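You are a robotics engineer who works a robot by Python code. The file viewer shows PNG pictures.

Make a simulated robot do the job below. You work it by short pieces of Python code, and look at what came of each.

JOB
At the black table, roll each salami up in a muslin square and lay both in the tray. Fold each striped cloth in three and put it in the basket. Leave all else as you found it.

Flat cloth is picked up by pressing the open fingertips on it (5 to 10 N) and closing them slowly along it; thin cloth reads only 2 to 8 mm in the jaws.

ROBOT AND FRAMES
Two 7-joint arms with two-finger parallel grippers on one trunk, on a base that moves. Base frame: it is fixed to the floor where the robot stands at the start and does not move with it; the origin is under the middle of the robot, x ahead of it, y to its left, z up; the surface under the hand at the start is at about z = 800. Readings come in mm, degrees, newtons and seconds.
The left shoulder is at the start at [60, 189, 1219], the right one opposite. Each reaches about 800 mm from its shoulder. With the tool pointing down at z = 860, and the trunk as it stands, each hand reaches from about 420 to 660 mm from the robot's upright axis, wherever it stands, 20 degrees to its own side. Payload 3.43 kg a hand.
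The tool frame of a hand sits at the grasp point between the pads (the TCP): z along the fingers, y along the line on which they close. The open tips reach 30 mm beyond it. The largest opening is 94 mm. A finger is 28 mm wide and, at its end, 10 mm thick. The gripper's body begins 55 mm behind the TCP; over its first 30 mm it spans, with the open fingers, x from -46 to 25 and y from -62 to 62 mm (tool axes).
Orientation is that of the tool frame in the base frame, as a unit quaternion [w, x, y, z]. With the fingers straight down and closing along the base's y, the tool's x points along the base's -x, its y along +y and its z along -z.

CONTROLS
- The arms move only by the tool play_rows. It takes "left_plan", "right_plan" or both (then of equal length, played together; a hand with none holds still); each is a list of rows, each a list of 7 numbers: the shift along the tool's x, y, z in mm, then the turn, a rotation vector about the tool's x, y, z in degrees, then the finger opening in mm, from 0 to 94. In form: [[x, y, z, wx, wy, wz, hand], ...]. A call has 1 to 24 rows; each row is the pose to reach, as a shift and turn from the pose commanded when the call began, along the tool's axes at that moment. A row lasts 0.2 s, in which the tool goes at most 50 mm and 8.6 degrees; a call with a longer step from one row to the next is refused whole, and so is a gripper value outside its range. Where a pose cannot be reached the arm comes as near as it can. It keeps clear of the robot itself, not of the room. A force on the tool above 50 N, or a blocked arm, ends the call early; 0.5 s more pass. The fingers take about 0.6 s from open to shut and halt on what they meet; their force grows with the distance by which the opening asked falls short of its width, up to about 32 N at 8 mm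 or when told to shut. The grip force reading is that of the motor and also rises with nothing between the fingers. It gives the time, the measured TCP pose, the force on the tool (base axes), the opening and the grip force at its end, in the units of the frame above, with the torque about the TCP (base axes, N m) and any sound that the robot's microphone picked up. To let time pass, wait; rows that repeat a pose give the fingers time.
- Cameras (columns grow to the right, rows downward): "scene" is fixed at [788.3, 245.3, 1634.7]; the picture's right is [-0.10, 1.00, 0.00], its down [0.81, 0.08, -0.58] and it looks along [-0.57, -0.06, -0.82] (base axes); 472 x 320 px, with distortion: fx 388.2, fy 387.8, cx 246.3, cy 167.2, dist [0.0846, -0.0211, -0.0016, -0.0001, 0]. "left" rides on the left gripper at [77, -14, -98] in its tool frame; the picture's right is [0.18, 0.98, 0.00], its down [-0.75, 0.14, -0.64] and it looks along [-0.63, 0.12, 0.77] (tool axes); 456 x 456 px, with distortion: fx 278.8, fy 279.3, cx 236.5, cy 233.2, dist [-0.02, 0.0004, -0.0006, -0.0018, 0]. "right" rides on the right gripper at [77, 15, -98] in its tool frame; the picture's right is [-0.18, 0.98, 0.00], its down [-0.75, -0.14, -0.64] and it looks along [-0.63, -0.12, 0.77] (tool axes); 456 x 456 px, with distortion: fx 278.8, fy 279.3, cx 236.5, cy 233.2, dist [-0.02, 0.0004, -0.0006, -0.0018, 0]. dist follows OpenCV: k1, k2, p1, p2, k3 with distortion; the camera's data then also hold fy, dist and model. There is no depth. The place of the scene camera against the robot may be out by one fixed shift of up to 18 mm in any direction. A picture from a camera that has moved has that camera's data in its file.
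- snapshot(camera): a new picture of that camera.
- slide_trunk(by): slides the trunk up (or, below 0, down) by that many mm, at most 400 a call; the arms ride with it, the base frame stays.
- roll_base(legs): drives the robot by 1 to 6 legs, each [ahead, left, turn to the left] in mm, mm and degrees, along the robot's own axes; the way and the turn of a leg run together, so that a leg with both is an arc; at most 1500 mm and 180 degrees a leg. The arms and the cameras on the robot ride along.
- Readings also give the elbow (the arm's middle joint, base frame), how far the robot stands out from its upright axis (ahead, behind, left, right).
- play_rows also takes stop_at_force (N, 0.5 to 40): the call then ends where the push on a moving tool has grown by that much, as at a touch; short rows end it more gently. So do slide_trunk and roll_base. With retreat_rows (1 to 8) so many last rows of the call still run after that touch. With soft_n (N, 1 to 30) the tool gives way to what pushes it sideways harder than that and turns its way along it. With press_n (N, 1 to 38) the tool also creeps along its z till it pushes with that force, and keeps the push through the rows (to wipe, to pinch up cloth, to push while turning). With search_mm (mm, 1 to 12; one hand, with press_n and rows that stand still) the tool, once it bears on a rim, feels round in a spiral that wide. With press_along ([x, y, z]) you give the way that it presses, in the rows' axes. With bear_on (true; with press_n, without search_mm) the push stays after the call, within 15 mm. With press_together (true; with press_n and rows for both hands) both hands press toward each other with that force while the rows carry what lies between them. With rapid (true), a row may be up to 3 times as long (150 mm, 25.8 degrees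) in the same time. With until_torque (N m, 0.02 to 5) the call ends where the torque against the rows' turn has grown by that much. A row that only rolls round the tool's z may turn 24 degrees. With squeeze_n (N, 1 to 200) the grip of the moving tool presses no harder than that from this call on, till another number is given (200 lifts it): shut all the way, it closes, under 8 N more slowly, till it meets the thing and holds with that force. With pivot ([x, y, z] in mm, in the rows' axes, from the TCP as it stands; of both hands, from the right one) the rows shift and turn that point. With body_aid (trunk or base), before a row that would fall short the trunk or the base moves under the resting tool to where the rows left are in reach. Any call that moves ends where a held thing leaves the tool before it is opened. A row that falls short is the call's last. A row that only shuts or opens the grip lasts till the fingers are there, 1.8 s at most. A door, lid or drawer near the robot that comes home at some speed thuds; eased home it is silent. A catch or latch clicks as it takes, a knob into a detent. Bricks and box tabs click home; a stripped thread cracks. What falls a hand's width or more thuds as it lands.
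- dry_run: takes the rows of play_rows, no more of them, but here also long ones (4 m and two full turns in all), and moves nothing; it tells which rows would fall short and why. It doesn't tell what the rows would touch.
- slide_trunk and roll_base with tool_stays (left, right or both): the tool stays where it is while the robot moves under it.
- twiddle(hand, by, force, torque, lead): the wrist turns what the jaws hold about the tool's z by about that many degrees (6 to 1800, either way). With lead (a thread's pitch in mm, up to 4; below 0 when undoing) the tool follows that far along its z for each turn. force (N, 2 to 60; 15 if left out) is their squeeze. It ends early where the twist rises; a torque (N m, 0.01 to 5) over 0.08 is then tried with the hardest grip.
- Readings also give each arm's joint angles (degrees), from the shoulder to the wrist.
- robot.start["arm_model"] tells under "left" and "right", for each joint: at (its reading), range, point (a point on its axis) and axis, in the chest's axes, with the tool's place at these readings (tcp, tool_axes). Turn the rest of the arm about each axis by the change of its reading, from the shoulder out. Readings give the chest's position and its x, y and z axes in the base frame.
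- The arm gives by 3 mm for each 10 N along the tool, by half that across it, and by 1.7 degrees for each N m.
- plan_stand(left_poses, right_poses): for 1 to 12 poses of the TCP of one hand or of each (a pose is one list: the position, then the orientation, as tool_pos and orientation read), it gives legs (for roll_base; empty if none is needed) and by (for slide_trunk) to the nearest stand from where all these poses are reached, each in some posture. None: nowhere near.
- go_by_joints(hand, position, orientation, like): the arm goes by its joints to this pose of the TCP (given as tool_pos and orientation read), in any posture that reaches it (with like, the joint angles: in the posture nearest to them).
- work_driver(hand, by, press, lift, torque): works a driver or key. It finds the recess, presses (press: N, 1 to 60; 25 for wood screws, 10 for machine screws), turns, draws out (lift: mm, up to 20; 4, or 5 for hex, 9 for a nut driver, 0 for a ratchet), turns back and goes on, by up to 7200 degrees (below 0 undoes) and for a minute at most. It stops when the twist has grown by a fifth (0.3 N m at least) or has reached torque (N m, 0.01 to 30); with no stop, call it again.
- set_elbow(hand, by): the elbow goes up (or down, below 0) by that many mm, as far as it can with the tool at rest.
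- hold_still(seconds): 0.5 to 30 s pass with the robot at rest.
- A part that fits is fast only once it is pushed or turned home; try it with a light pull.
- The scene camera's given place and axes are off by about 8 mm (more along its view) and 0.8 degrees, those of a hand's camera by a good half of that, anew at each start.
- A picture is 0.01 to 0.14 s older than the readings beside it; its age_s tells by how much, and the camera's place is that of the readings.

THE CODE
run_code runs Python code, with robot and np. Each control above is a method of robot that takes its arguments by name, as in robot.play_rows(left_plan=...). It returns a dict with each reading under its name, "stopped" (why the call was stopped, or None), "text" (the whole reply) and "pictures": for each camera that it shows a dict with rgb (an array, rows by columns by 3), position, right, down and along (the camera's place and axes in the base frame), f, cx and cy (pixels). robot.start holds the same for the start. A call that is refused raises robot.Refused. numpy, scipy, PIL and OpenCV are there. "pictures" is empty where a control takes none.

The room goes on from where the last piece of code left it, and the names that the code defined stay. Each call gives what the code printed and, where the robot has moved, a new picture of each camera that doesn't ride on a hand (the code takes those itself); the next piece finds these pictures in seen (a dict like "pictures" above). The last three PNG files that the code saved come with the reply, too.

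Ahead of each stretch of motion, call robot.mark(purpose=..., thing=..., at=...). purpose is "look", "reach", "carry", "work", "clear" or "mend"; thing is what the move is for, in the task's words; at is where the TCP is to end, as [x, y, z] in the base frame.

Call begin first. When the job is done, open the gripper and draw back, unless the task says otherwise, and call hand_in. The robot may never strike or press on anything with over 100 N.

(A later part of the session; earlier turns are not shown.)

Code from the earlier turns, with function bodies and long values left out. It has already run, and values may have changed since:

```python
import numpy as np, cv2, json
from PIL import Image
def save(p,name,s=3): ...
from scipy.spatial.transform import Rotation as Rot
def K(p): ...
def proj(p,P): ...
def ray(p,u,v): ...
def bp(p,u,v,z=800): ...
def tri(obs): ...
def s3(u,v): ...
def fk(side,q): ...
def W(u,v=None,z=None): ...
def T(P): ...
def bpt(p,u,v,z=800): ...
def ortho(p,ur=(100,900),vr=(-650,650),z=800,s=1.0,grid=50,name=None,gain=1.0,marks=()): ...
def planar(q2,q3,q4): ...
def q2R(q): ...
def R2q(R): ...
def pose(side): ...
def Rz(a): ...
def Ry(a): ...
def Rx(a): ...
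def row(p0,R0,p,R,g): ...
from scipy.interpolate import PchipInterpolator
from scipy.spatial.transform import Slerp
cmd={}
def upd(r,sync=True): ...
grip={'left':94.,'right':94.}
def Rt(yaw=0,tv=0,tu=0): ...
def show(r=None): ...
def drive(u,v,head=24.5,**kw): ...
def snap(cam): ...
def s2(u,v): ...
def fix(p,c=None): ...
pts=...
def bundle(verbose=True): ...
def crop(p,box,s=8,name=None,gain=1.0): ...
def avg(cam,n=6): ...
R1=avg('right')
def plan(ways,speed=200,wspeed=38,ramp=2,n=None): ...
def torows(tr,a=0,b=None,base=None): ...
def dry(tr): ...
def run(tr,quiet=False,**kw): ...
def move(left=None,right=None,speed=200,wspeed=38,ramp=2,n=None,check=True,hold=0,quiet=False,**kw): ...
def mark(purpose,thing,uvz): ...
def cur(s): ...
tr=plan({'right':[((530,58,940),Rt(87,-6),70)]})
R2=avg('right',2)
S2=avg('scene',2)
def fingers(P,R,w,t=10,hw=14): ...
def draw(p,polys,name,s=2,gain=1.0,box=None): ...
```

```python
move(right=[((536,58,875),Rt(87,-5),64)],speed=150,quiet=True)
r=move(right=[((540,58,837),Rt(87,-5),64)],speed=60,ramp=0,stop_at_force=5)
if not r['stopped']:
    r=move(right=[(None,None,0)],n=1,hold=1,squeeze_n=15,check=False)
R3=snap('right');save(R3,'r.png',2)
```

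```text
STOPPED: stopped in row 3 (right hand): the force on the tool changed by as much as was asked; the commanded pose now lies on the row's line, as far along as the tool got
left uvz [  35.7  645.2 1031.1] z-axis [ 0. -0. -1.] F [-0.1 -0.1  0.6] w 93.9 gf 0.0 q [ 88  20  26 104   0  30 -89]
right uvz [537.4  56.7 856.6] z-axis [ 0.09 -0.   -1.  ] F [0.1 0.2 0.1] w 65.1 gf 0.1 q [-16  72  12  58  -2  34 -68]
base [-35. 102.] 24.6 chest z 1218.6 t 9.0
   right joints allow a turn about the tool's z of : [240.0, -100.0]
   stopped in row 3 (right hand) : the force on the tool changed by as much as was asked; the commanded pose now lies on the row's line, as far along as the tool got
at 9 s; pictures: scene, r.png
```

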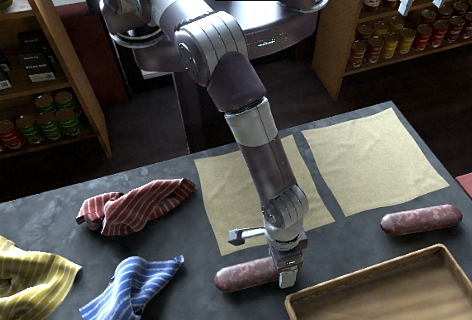

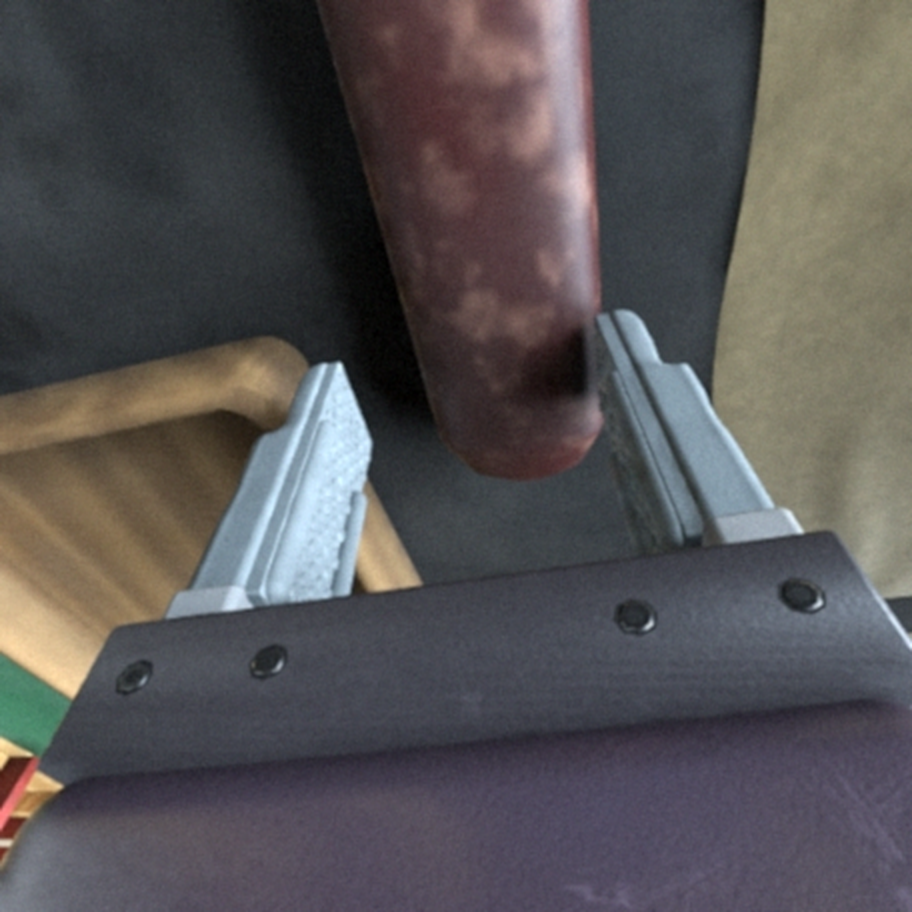

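```python
print(r['text'])
S3=avg('scene',2)
ortho(fix(S3),(400,700),(-150,250),z=820,s=2.5,name='o1.png',gain=1.3,grid=20);
ortho(fix(R3),(400,700),(-150,250),z=820,s=2.5,name='o2.png',gain=1.3,grid=20);
crop(S3,(190,200,350,320),7,'a.png',1.4)
```

```text
clock: 9.0
left_tool_pos: [-229.8, 603.9, 1031.1]
left_orientation: [0.001, -0.209, 0.978, -0.002]
left_force: [-0.1, -0.1, 0.6]
left_ft_torque: [0.01, -0.01, 0.0]
left_grip_width: 93.9
left_grip_force: 0.0
left_joint angles: [88.0, 19.5, 26.1, 104.4, 0.2, 30.2, -88.7]
left_elbow: [-166.9, 449.9, 1455.2]
right_tool_pos: [467.9, 270.4, 856.6]
right_orientation: [-0.037, 0.822, -0.567, 0.023]
right_force: [0.0, 0.2, 0.1]
right_ft_torque: [-0.02, -0.01, 0.0]
right_grip_width: 65.1
right_grip_force: 0.1
right_joint angles: [-15.8, 71.8, 11.9, 57.5, -2.5, 33.8, -68.3]
right_elbow: [301.9, 134.0, 1251.1]
right joints allow a turn about the tool's z of: [240.0, -100.0]
trunk travel left (down, up): [-791.0, 199.0]
robot x, y, heading: [-73.4, 79.5, 24.6]
stands out: [620.0, 260.0, 610.0, 270.0]
chest position: [-68.9, 79.8, 1218.6]
chest axes: [[0.9089, 0.417, -0.0012], [-0.4171, 0.9089, -0.0015], [0.0004, 0.0019, 1.0]]
stopped in row 3 (right hand): the force on the tool changed by as much as was asked; the commanded pose now lies on the row's line, as far along as the tool got
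at 9 s; pictures: o1.png, o2.png, a.png
```

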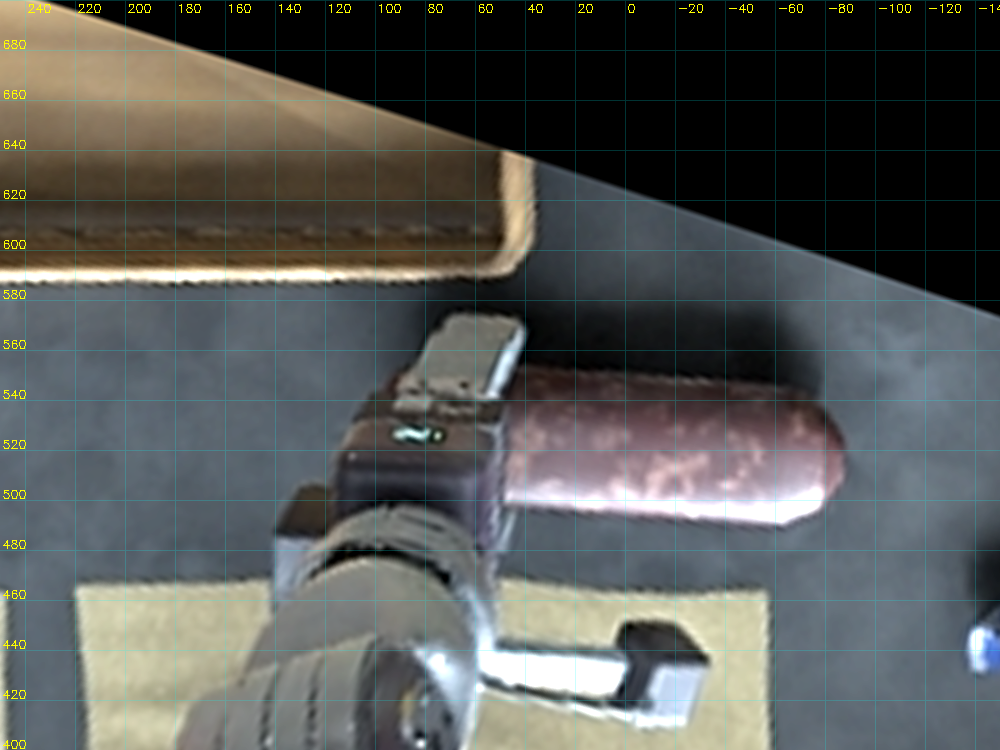

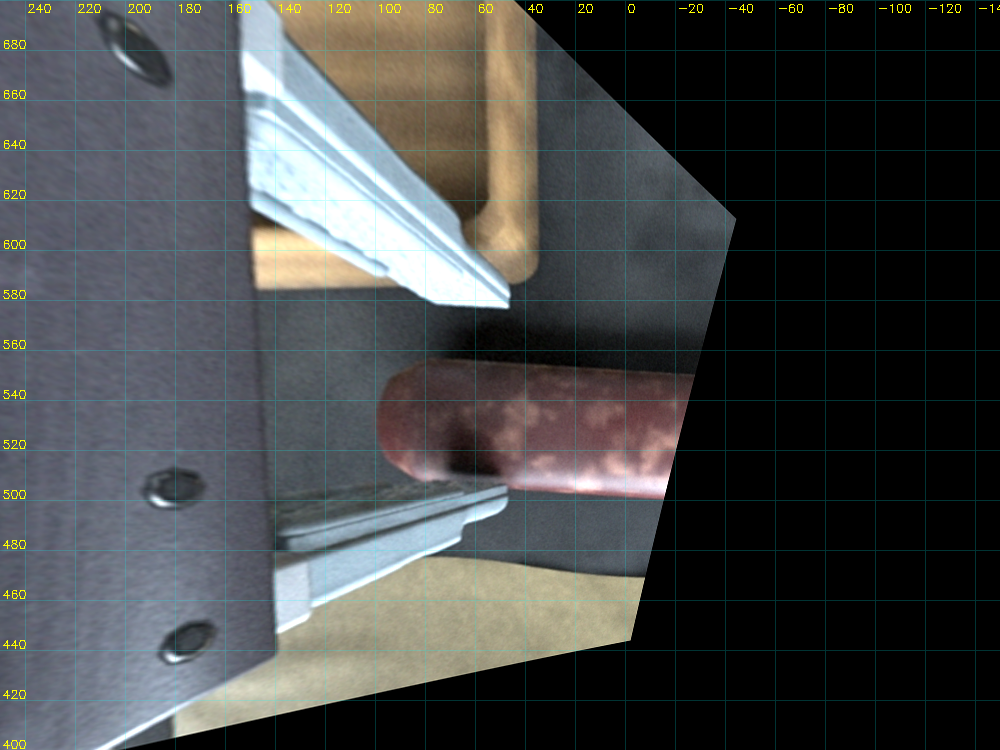

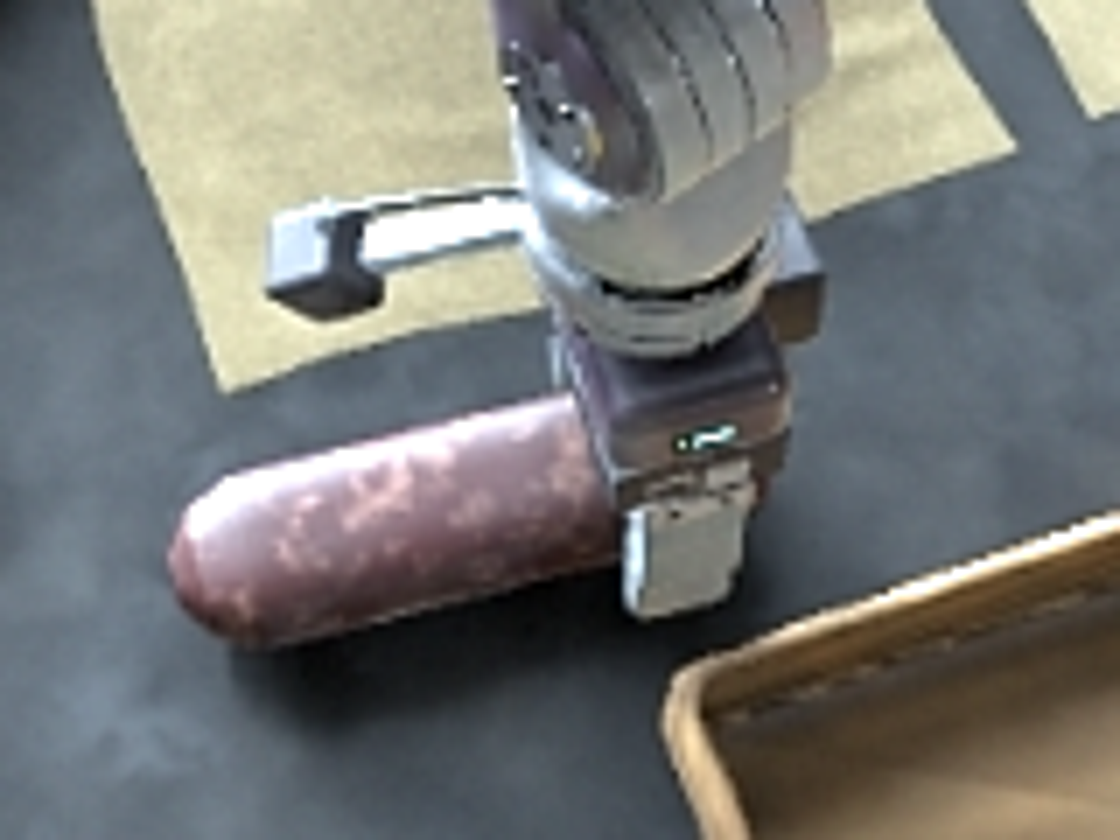

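```python
mark('mend','salami',(526,7,837))
move(right=[((529,48,864),Rt(86.5,-3),78),((526,7,858),Rt(86.5,0),78)],speed=120,quiet=True)
r=move(right=[((526,7,837),Rt(86.5,0),78)],speed=60,ramp=0,stop_at_force=5)
if not r['stopped']:
    r=move(right=[(None,None,0)],n=1,hold=1,squeeze_n=15,check=False)
R3=snap('right');save(R3,'r.png',2)
```

```text
left uvz [  35.6  645.1 1031.1] z-axis [ 0. -0. -1.] F [0.1 0.1 0.6] w 93.9 gf 0.2 q [ 88  20  26 104   0  30 -89]
right uvz [526.1   7.4 836.9] z-axis [-0. -0. -1.] F [0.1 0.3 0.2] w 78.1 gf 0.0 q [-10  74  12  57   0  37 -76]
base [-35. 102.] 24.6 chest z 1218.7 t 11.6
   right joints allow a turn about the tool's z of : [240.0, -90.0]
left uvz [  35.4  645.1 1031.1] z-axis [ 0. -0. -1.] F [0.3 0.2 0.5] w 93.9 gf 0.1 q [ 88  20  26 104   0  30 -89]
right uvz [526.5   7.2 837.4] z-axis [-0.  0. -1.] F [ 0.2 -0.2  1.6] w 53.9 gf 12.7 q [-10  74  12  56   0  37 -76]
base [-35. 102.] 24.6 chest z 1218.7 t 13.3
   left_mean force : [-0.02, 0.12, 0.59]
   right_mean force : [-0.22, 0.0, 0.32]
   right joints allow a turn about the tool's z of : [240.0, -90.0]
at 13 s; pictures: scene, r.png
```

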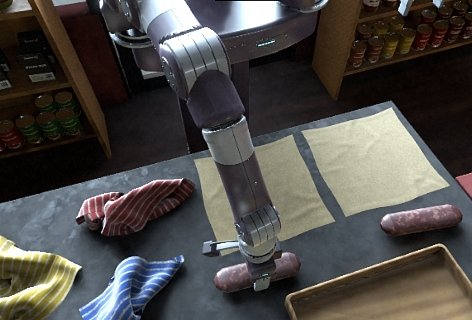

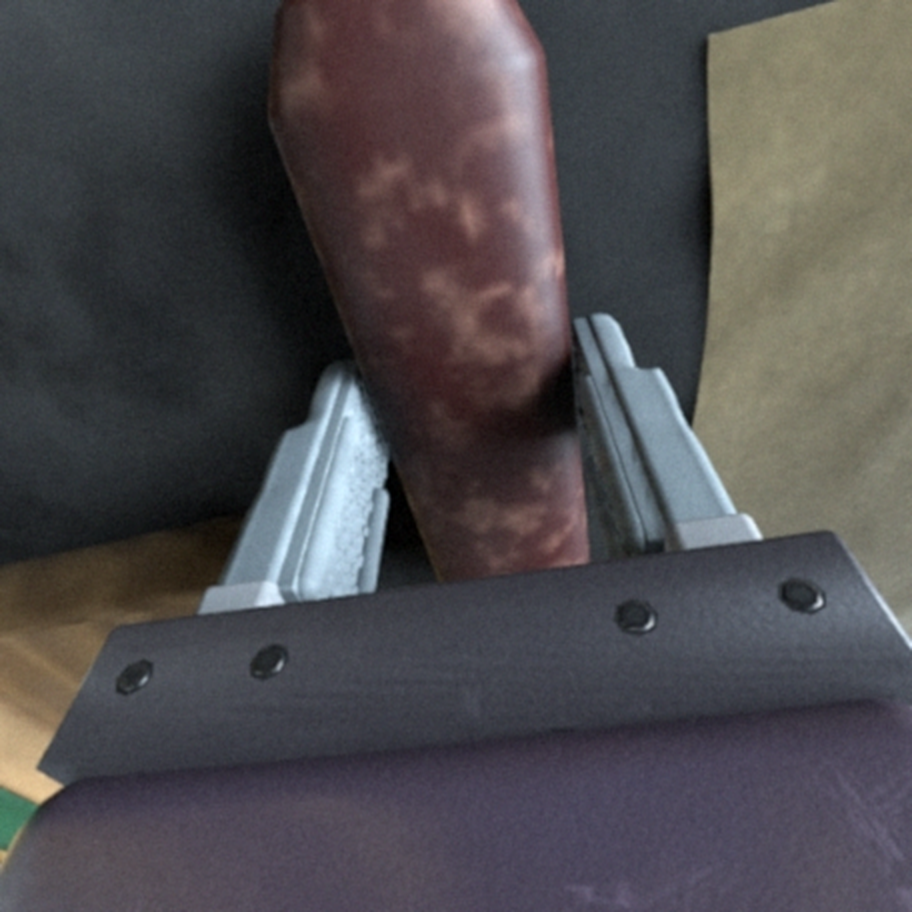

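```python
mark('carry','salami',(348,86,839))
move(right=[((520,10,866),None,None),((440,48,885),Rt(88),None),((354,84,866),Rt(90),None),((348,86,846),None,None)],speed=200)
r=move(right=[((348,86,836),None,None)],speed=25,ramp=0,stop_at_force=2.5)
R4=snap('right');S4=avg('scene',2)
ortho(fix(S4),(120,520),(-150,300),z=803,s=2,name='o1.png',gain=1.1,grid=20);save(R4,'r.png',2)
```

```text
left uvz [  35.7  645.1 1031.2] z-axis [ 0. -0. -1.] F [ 0.1  0.5 -0.1] w 93.9 gf 0.1 q [ 88  20  26 104   0  30 -89]
right uvz [348.   85.6 846.4] z-axis [ 0.  0. -1.] F [-0.4 -0.4 -2.1] w 53.9 gf 15.9 q [-28  49  31  90   1   9 -62]
base [-35. 102.] 24.6 chest z 1218.7 t 15.3
   right joints allow a turn about the tool's z of : [230.0, -110.0]
STOPPED: stopped in row 2 (right hand): the force on the tool changed by as much as was asked; the commanded pose now lies on the row's line, as far along as the tool got
left uvz [  35.2  645.1 1031.1] z-axis [ 0. -0. -1.] F [0.3 0.3 0.5] w 93.9 gf 0.0 q [ 88  20  26 104   0  30 -89]
right uvz [348.3  85.  838.4] z-axis [ 0.  0. -1.] F [-0.   0.2 -1.5] w 53.9 gf 16.2 q [-28  51  32  89   1   9 -63]
base [-35. 102.] 24.6 chest z 1218.6 t 16.5
   right joints allow a turn about the tool's z of : [230.0, -110.0]
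   stopped in row 2 (right hand) : the force on the tool changed by as much as was asked; the commanded pose now lies on the row's line, as far along as the tool got
at 16 s; pictures: scene, o1.png, r.png
```

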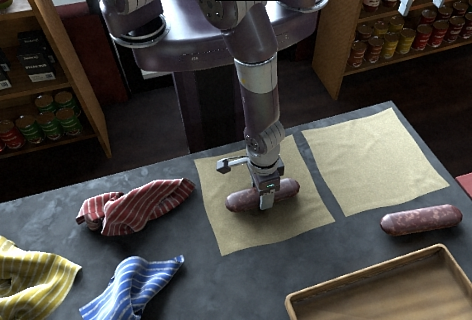

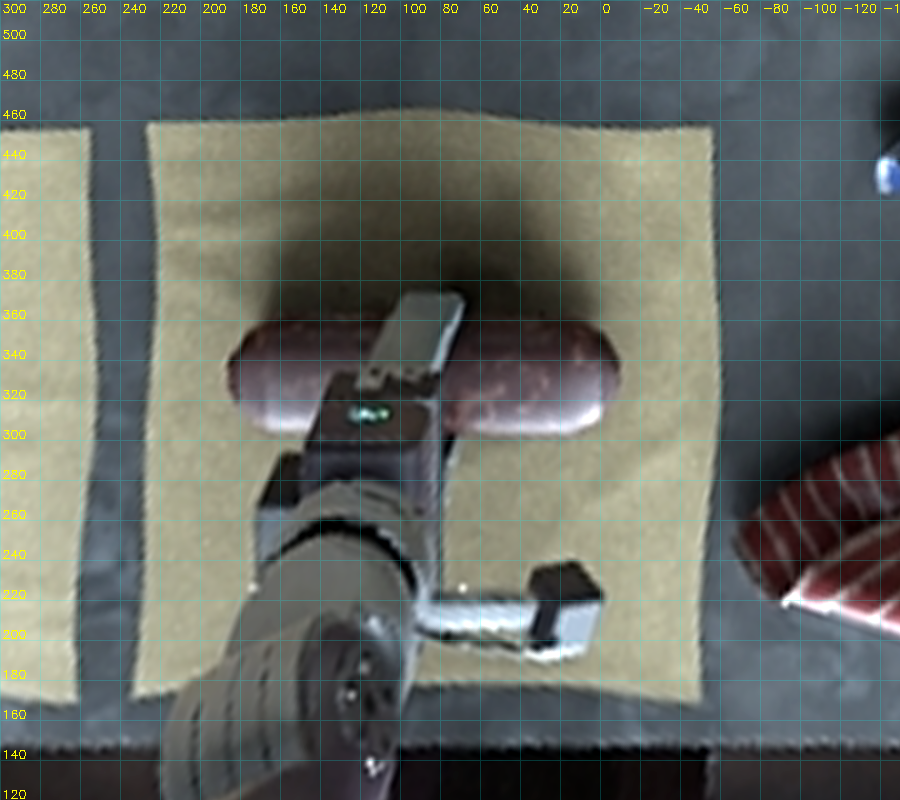

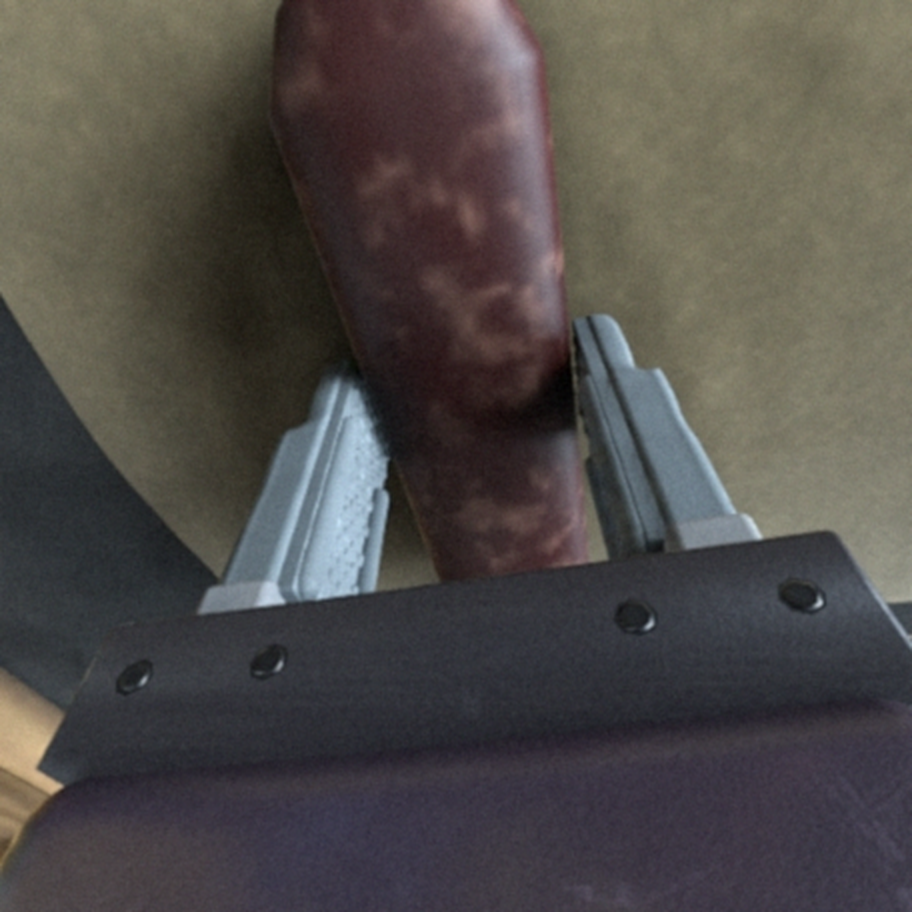

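```python
mark('clear','salami',(352,84,885))
move(right=[(None,None,72)],n=1,check=False,quiet=True)
mark('reach','muslin square',(451,-14,875))
move(right=[((350,85,872),None,72),((385,50,890),Rt(55),55),((451,-14,875),Rt(0),36)],
     left=[((90,590,1020),None,94),((250,430,970),Rt(0),70),((451,186,875),Rt(0),36)],speed=240)
L5=snap('left');R5=snap('right');S5=avg('scene',2)
ortho(fix(L5),(340,520),(-100,280),z=803,s=2.5,name='o1.png',gain=1.2,grid=20);ortho(fix(R5),(340,520),(-100,280),z=803,s=2.5,name='o2.png',gain=1.2,grid=20);ortho(fix(S5),(340,520),(-100,280),z=803,s=2.5,name='o3.png',gain=1.2,grid=20);
```

```text
left uvz [451.5 184.6 874.7] z-axis [-0.  0. -1.] F [0.4 0.4 0.4] w 37.2 gf 0.0 q [-14  53  27  75  -1  26  14]
right uvz [451.1 -15.1 874.7] z-axis [ 0.  0. -1.] F [-0.2  0.5  0. ] w 36.0 gf 0.0 q [-9 53 24 81  0 22 10]
base [-35. 102.] 24.6 chest z 1218.5 t 20.7
   left joints allow a turn about the tool's z of : [180.0, -150.0]
   right joints allow a turn about the tool's z of : [160.0, -180.0]
at 21 s; pictures: scene, o1.png, o2.png, o3.png
```

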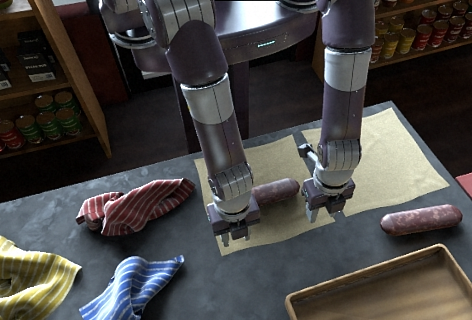

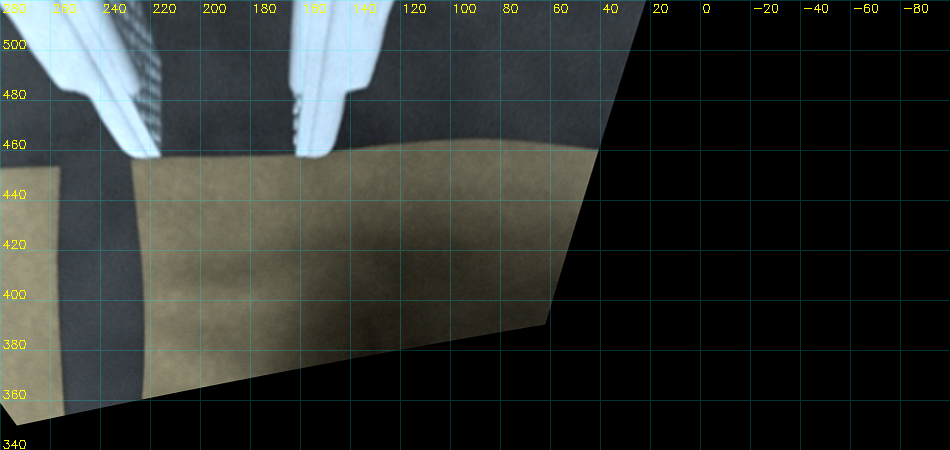

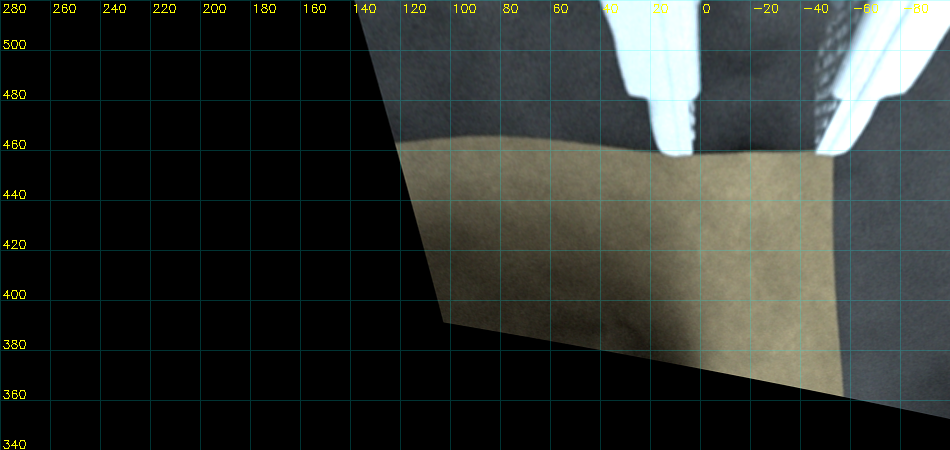

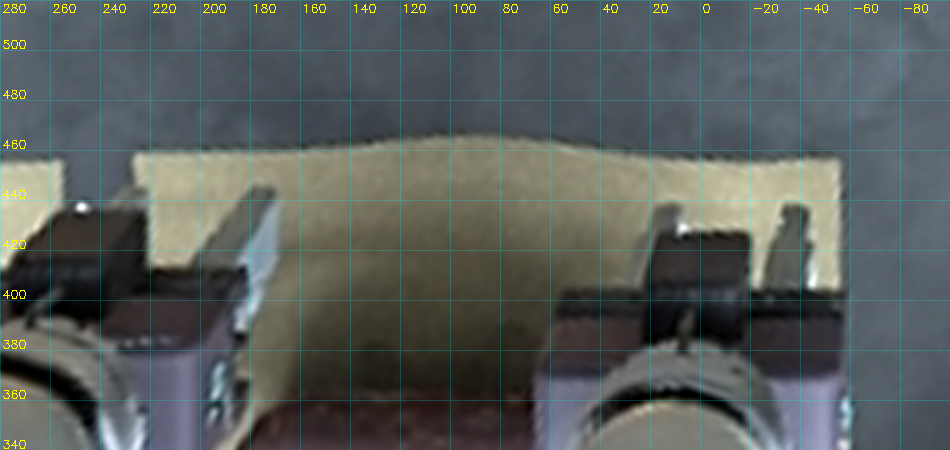

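```python
move(left=[((449,186,837),None,None)],right=[((451,-14,837),None,None)],speed=100,quiet=True)
r=move(left=[(None,None,None)],right=[(None,None,None)],n=4,check=False,press_n=7,squeeze_n=200)
L6=snap('left');R6=snap('right');save(L6,'l.png',2);save(R6,'r.png',2)
```

```text
left uvz [449.4 184.5 832.1] z-axis [-0.  0. -1.] F [-0.7  0.3  9.1] w 36.0 gf 0.0 q [-14  60  27  70   0  23  14]
right uvz [450.7 -14.1 828.4] z-axis [ 0.  0. -1.] F [-0.7  0.4  2.2] w 36.0 gf 0.0 q [-10  61  24  75   0  20  10]
base [-35. 102.] 24.6 chest z 1218.6 t 24.0
   left_mean force : [-0.57, -0.22, 4.8]
   right_mean force : [-0.27, 0.15, 0.69]
   left joints allow a turn about the tool's z of : [180.0, -150.0]
   right joints allow a turn about the tool's z of : [160.0, -180.0]
at 24 s; pictures: scene, l.png, r.png
```

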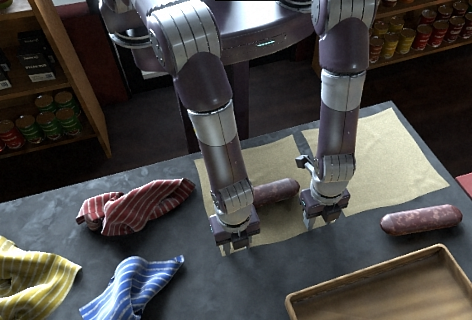

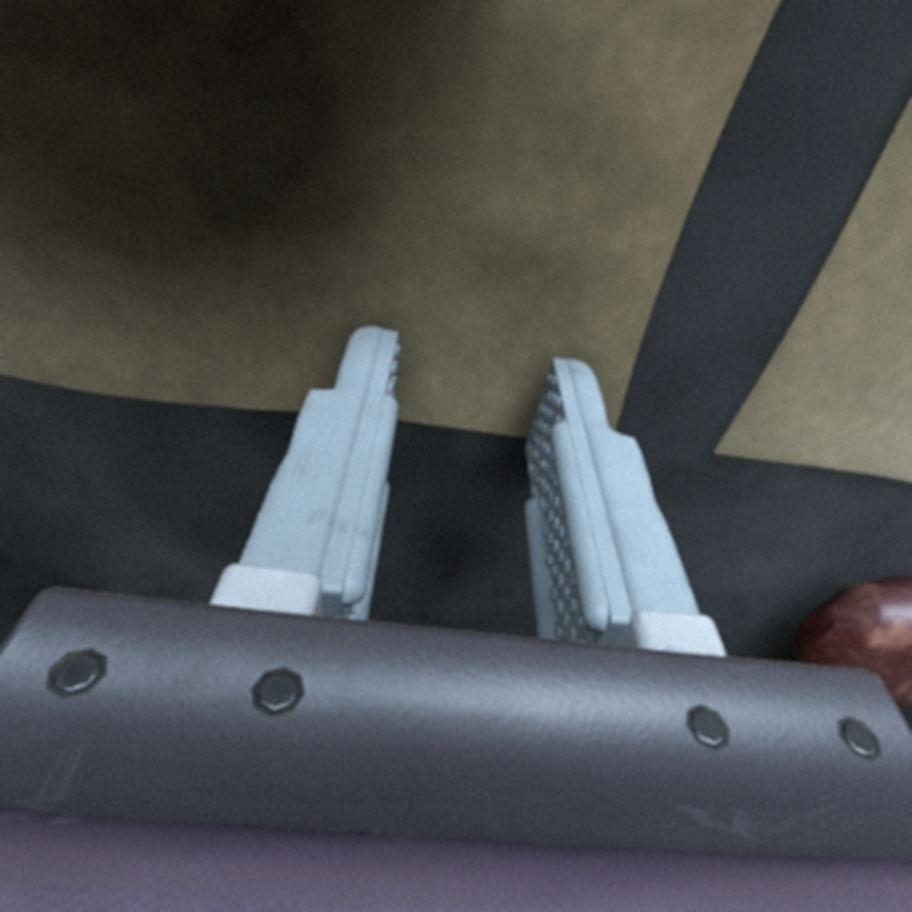

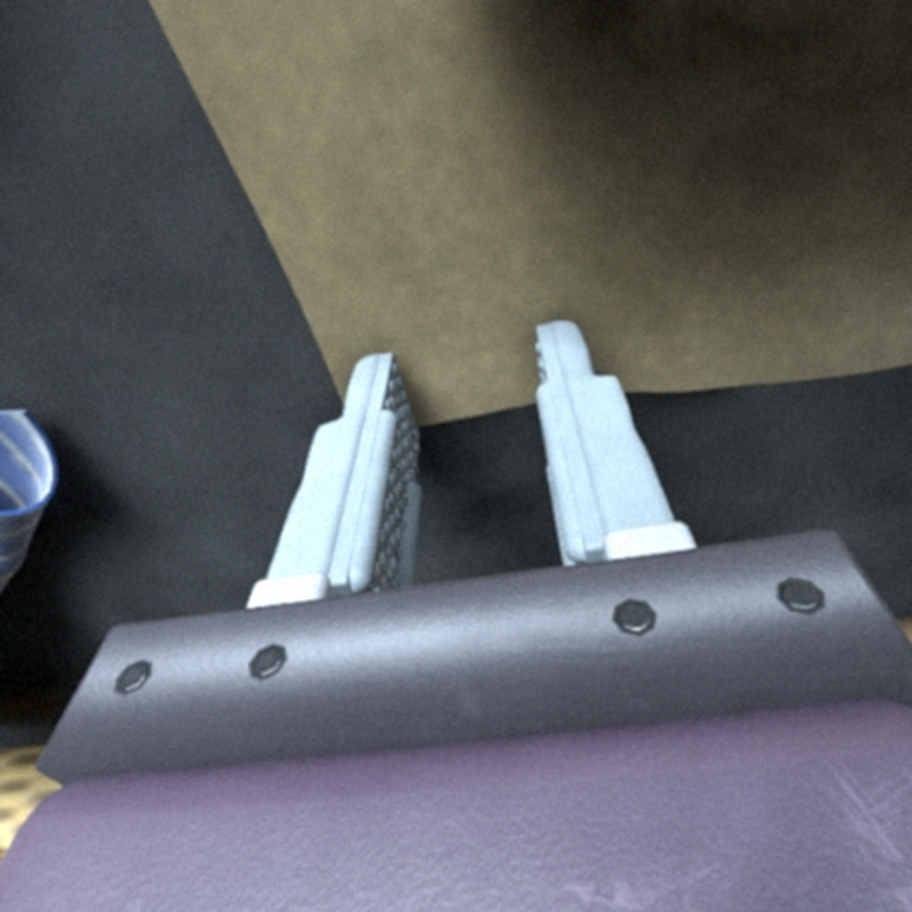

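```python
def pinch(shift,n=8,pre=2,force=7,to=0,post=2):
    tr={}
    for s,d in shift.items():
        p,R=cmd[s]; g0=grip[s]; d=W(np.array(d,float))
        tr[s]=[(p,R,g0)]*pre+[(p+d*(i+1)/n,R,g0+(to-g0)*(i+1)/n) for i in range(n)]+[(p+d,R,to)]*post
    return run(tr,press_n=force)
r=pinch({'left':(0,-15,0),'right':(0,15,0)})
L6=snap('left');R6=snap('right');save(L6,'l.png',2);save(R6,'r.png',2)
```

```text
left uvz [449.1 170.  832.1] z-axis [ 0.  0. -1.] F [-0.4  1.9  8.3] w 7.4 gf 17.5 q [-16  60  27  69   0  24  16]
right uvz [4.514e+02 5.000e-01 8.283e+02] z-axis [ 0. -0. -1.] F [ 0.1 -1.8  7.3] w 2.2 gf 7.4 q [-12  61  24  74  -1  21  13]
base [-35. 102.] 24.6 chest z 1218.5 t 26.7
   left_mean force : [-0.81, 1.34, 6.77]
   right_mean force : [0.46, -1.65, 7.22]
   left joints allow a turn about the tool's z of : [180.0, -150.0]
   right joints allow a turn about the tool's z of : [160.0, -180.0]
at 27 s; pictures: scene, l.png, r.png
```

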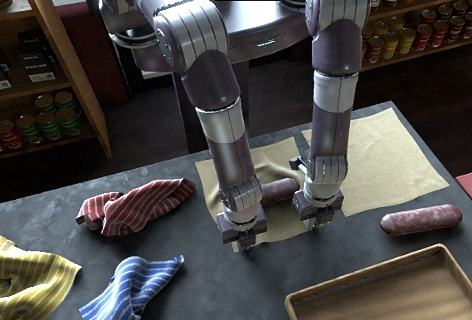

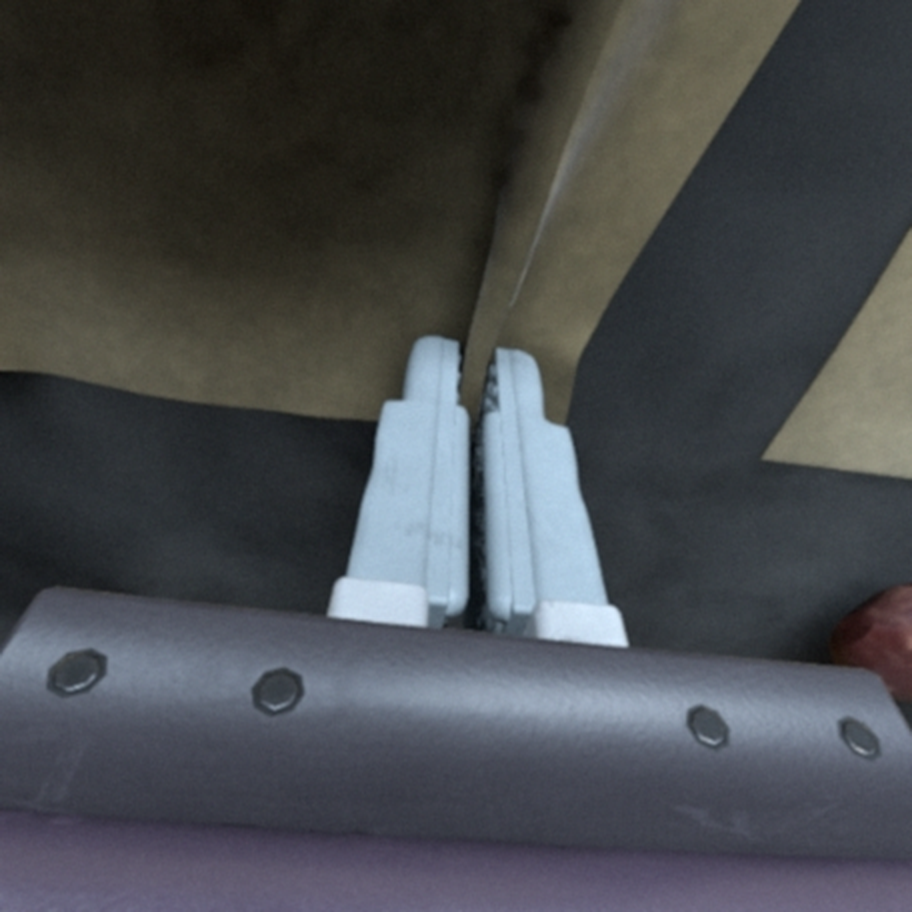

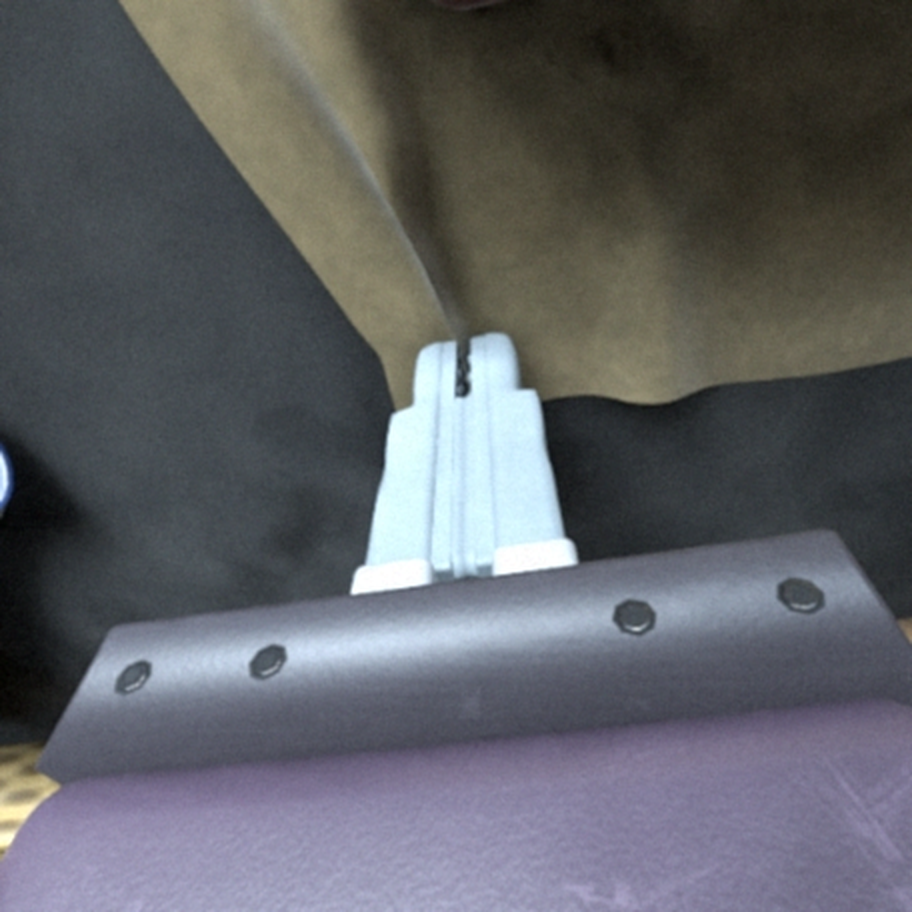

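```python
S6=avg('scene',2);crop(S6,(170,110,370,280),6,'a.png',1.2)
np.set_printoptions(suppress=True)
```

```text
at 27 s; pictures: a.png
```

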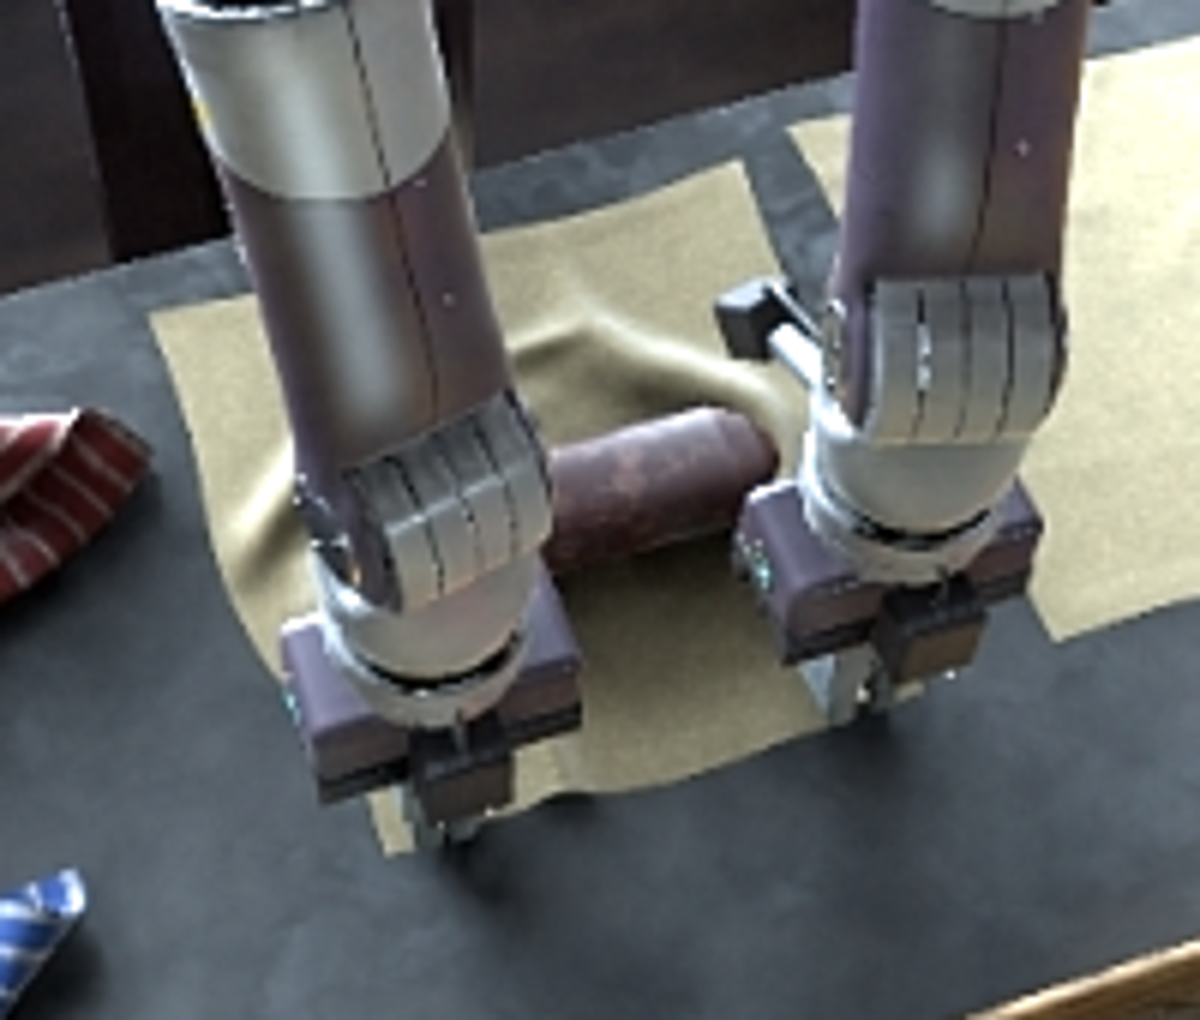

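```python
ZC={'left':832.5,'right':828.5}   # TCP height at touch on one layer
DZ={'left':2.0,'right':-2.0}
def involute(uc,L,phi,sg,a=29.,b=17.5,z0=801.):
    """string leaves the bottom centre toward sg*u, wound till its direction has turned by phi deg"""
    ph=np.radians(phi); te=np.arctan2(a*np.sin(ph),b*np.cos(ph))%(2*np.pi)
    t=np.linspace(0,te,100); x=a*np.sin(t); z=b-b*np.cos(t); s=np.hypot(np.diff(x),np.diff(z)).sum()
    return uc+sg*(x[-1]+(L-s)*np.cos(ph)), z0+z[-1]+(L-s)*np.sin(ph)
def tcp_for(E,R,off): return np.array(E,float)-T(R@np.array(off,float))
ways={}
for s,v in(('left',170.),('right',1.)):
    w=[]
    for phi,tv in((15,-3),(35,-10),(60,-18),(90,-27),(120,-34),(145,-38),(168,-40)):
        u,z=involute(346,91,phi,1); R=Rt(0,tv)
        w.append((tcp_for((u,v,z+DZ[s]),R,(12,0,29)),R,None))
    ways[s]=w
for w in ways['left']: print(np.round(w[0]))
tr=plan(ways,speed=80); print(len(tr['left']),dry(tr))
```

```text
[445. 170. 855.]
[430. 170. 879.]
[406. 170. 898.]
[373. 170. 906.]
[343. 170. 898.]
[327. 170. 885.]
[320. 170. 872.]
14 left hand would fall short: row 12, 13, 14 (row 12: joint 3, 7 at its end (1 is at the shoulder); short by 7.0 mm and 1.0 degrees; another posture of the arm reaches the last pose; with body_aid the robot looks for a place from which the rows are in reach)
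right hand would fall short: row 11, 12, 13, 14 (row 11: joint 3, 7 at its end (1 is at the shoulder); short by 7.0 mm and 2.0 degrees; another posture of the arm reaches the last pose; with body_aid the robot looks for a place from which the rows are in reach)
at 27 s; pictures: scene
```

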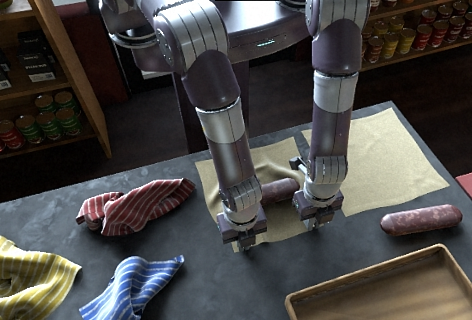

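```python
def flapways(uc,L,sg,vs,tvmax,phis=(15,35,60,90,120,145,168),off=12,**kw):
    ways={}
    for s,v in vs.items():
        w=[]
        for phi in phis:
            tv=tvmax*min(1,phi/150)
            u,z=involute(uc,L,phi,sg,**kw); R=Rt(0,tv)
            w.append((tcp_for((u,v,z+DZ[s]),R,(off*sg,0,29)),R,None))
        ways[s]=w
    return ways
for tvm in(-30,-25,-20,-15):
    ways=flapways(346,91,1,{'left':170.,'right':1.},tvm)
    tr=plan(ways,speed=80); t=dry(tr); print(tvm,len(tr['left']),t[:150])
    if 'short' not in t: break
mark('work','muslin square',ways['right'][-1][0])
r=run(tr)
L7=snap('left');R7=snap('right');S7=avg('scene',2);save(L7,'l.png',2);save(R7,'r.png',2);crop(S7,(170,110,370,280),5,'a.png',1.2)
```

```text
-30 14 right hand would fall short: row 13, 14 (row 13: joint 3, 7 at its end (1 is at the shoulder); short by 9.0 mm and 1.0 degrees; another posture of the
-25 13 every row is in reach
left uvz [328.  168.8 871.4] z-axis [ 0.42  0.   -0.91] F [-0.  -0.1  0.7] w 7.4 gf 17.4 q [ -30    4   96   69 -132   16  160]
right uvz [327.7   1.4 867.3] z-axis [ 0.42  0.01 -0.91] F [0.4 0.1 0.1] w 2.2 gf 6.9 q [ -22    4   95   74 -150   19  173]
base [-35. 102.] 24.7 chest z 1219.1 t 30.0
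   left joints allow a turn about the tool's z of : [360.0, -10.0]
   right joints allow a turn about the tool's z of : [0.0, -360.0]
at 30 s; pictures: scene, l.png, r.png, a.png
```

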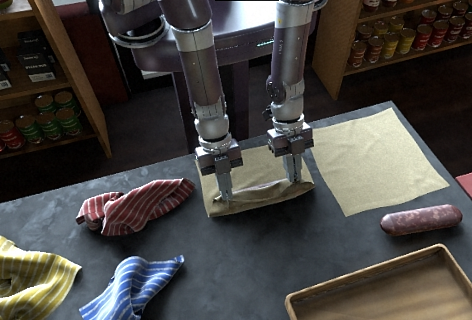

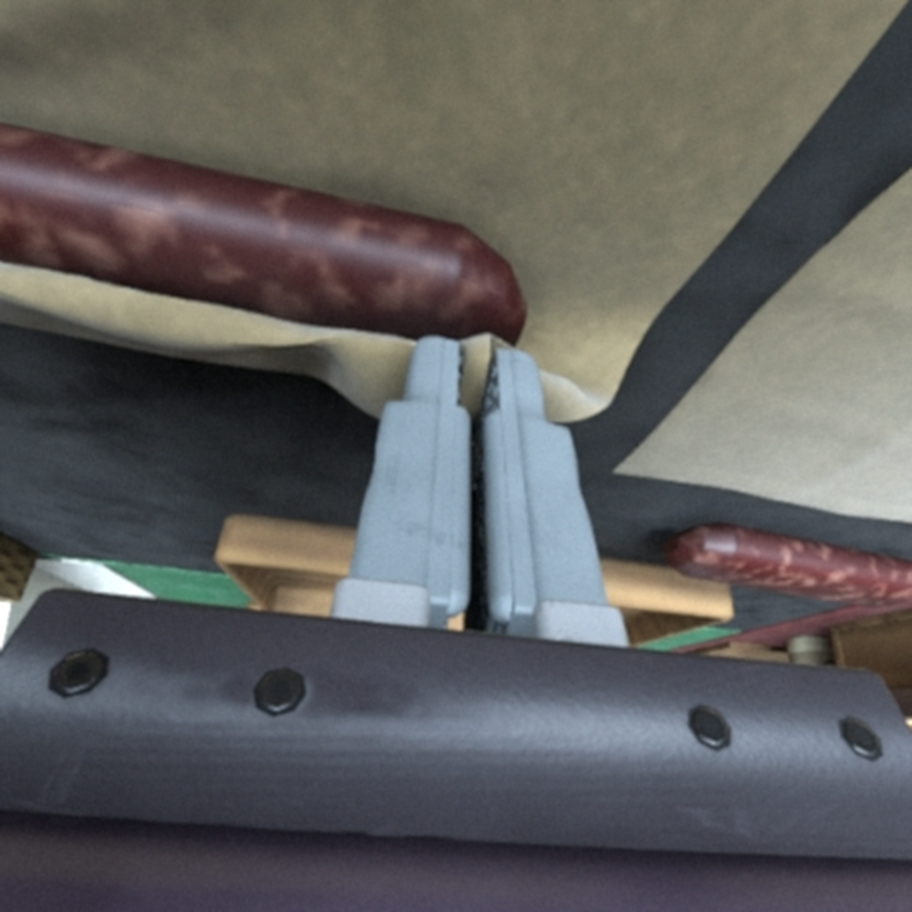

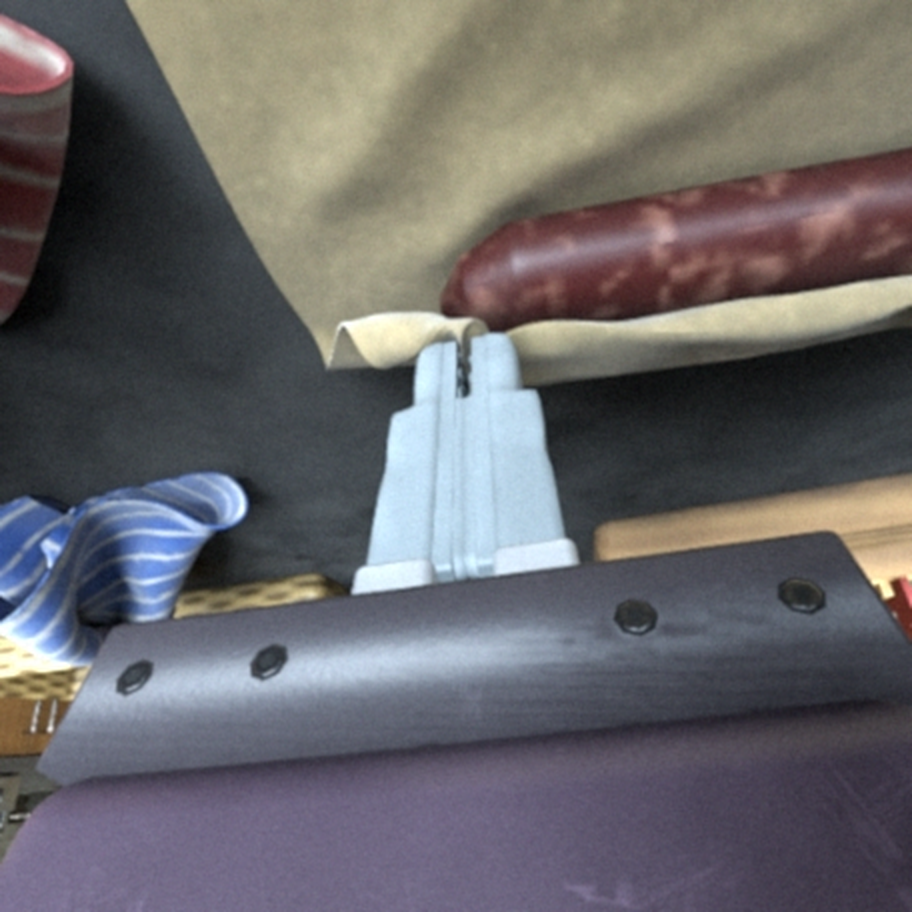

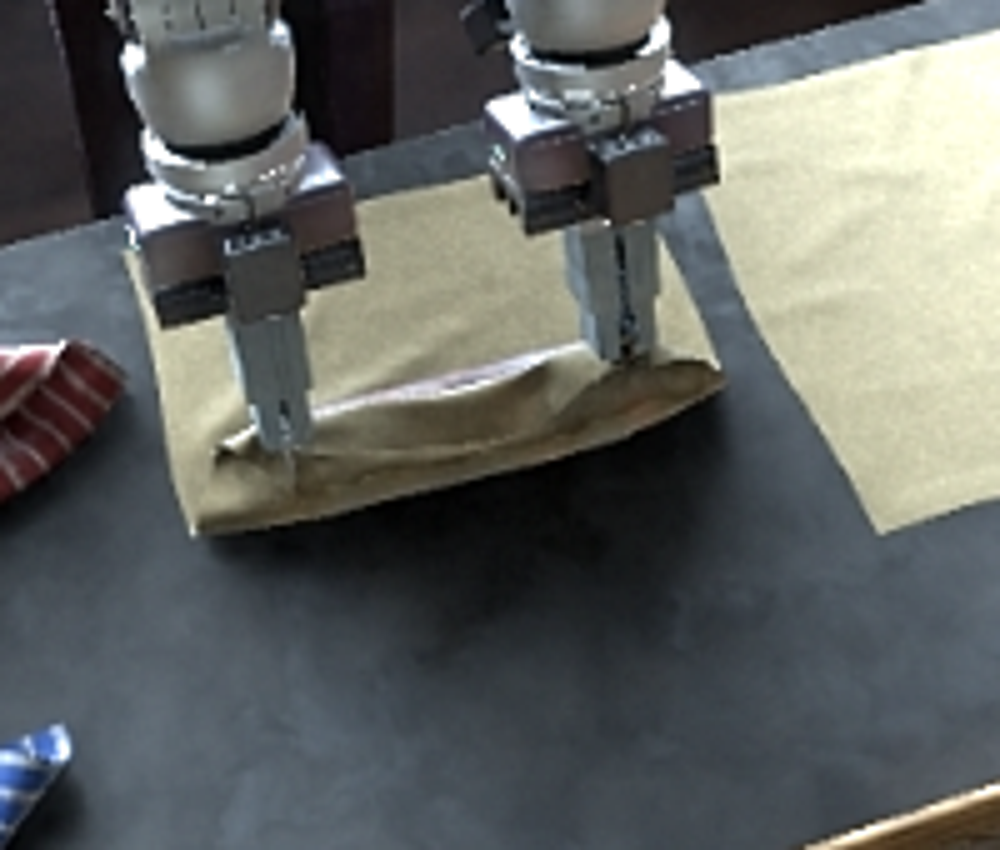

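```python
pl,pr=cur('left'),cur('right')
ways={'left':[(pl+(-3,15,0),Rt(0,-22),38),(pl+(-14,18,14),Rt(0,-12),40),(pl+(-40,18,45),Rt(0,0),40)],
      'right':[(pr+(-3,-15,0),Rt(0,-22),38),(pr+(-14,-18,14),Rt(0,-12),40),(pr+(-40,-18,45),Rt(0,0),40)]}
tr=plan(ways,speed=40,wspeed=15); print(len(tr['left']),dry(tr))
mark('clear','muslin square',ways['right'][-1][0])
if 'short' not in dry(tr):
    r=run(tr)
    L7=snap('left');R7=snap('right');S7=avg('scene',2);save(L7,'l.png',2);save(R7,'r.png',2);crop(S7,(170,110,370,280),5,'a.png',1.2)
```

```text
13 every row is in reach
left uvz [288.5 186.9 917.3] z-axis [ 0.  0. -1.] F [ 0.5 -0.   0.6] w 40.6 gf 0.2 q [ -22   34   30  116 -123    0  144]
right uvz [288.  -16.6 912.5] z-axis [ 0.  0. -1.] F [0.2 0.5 0. ] w 40.6 gf 0.0 q [ -15   26   44  110 -139    0  155]
base [-35. 102.] 24.6 chest z 1222.0 t 33.3
   left joints allow a turn about the tool's z of : [350.0, -310.0]
   right joints allow a turn about the tool's z of : [320.0, -350.0]
at 33 s; pictures: scene, l.png, r.png, a.png
```

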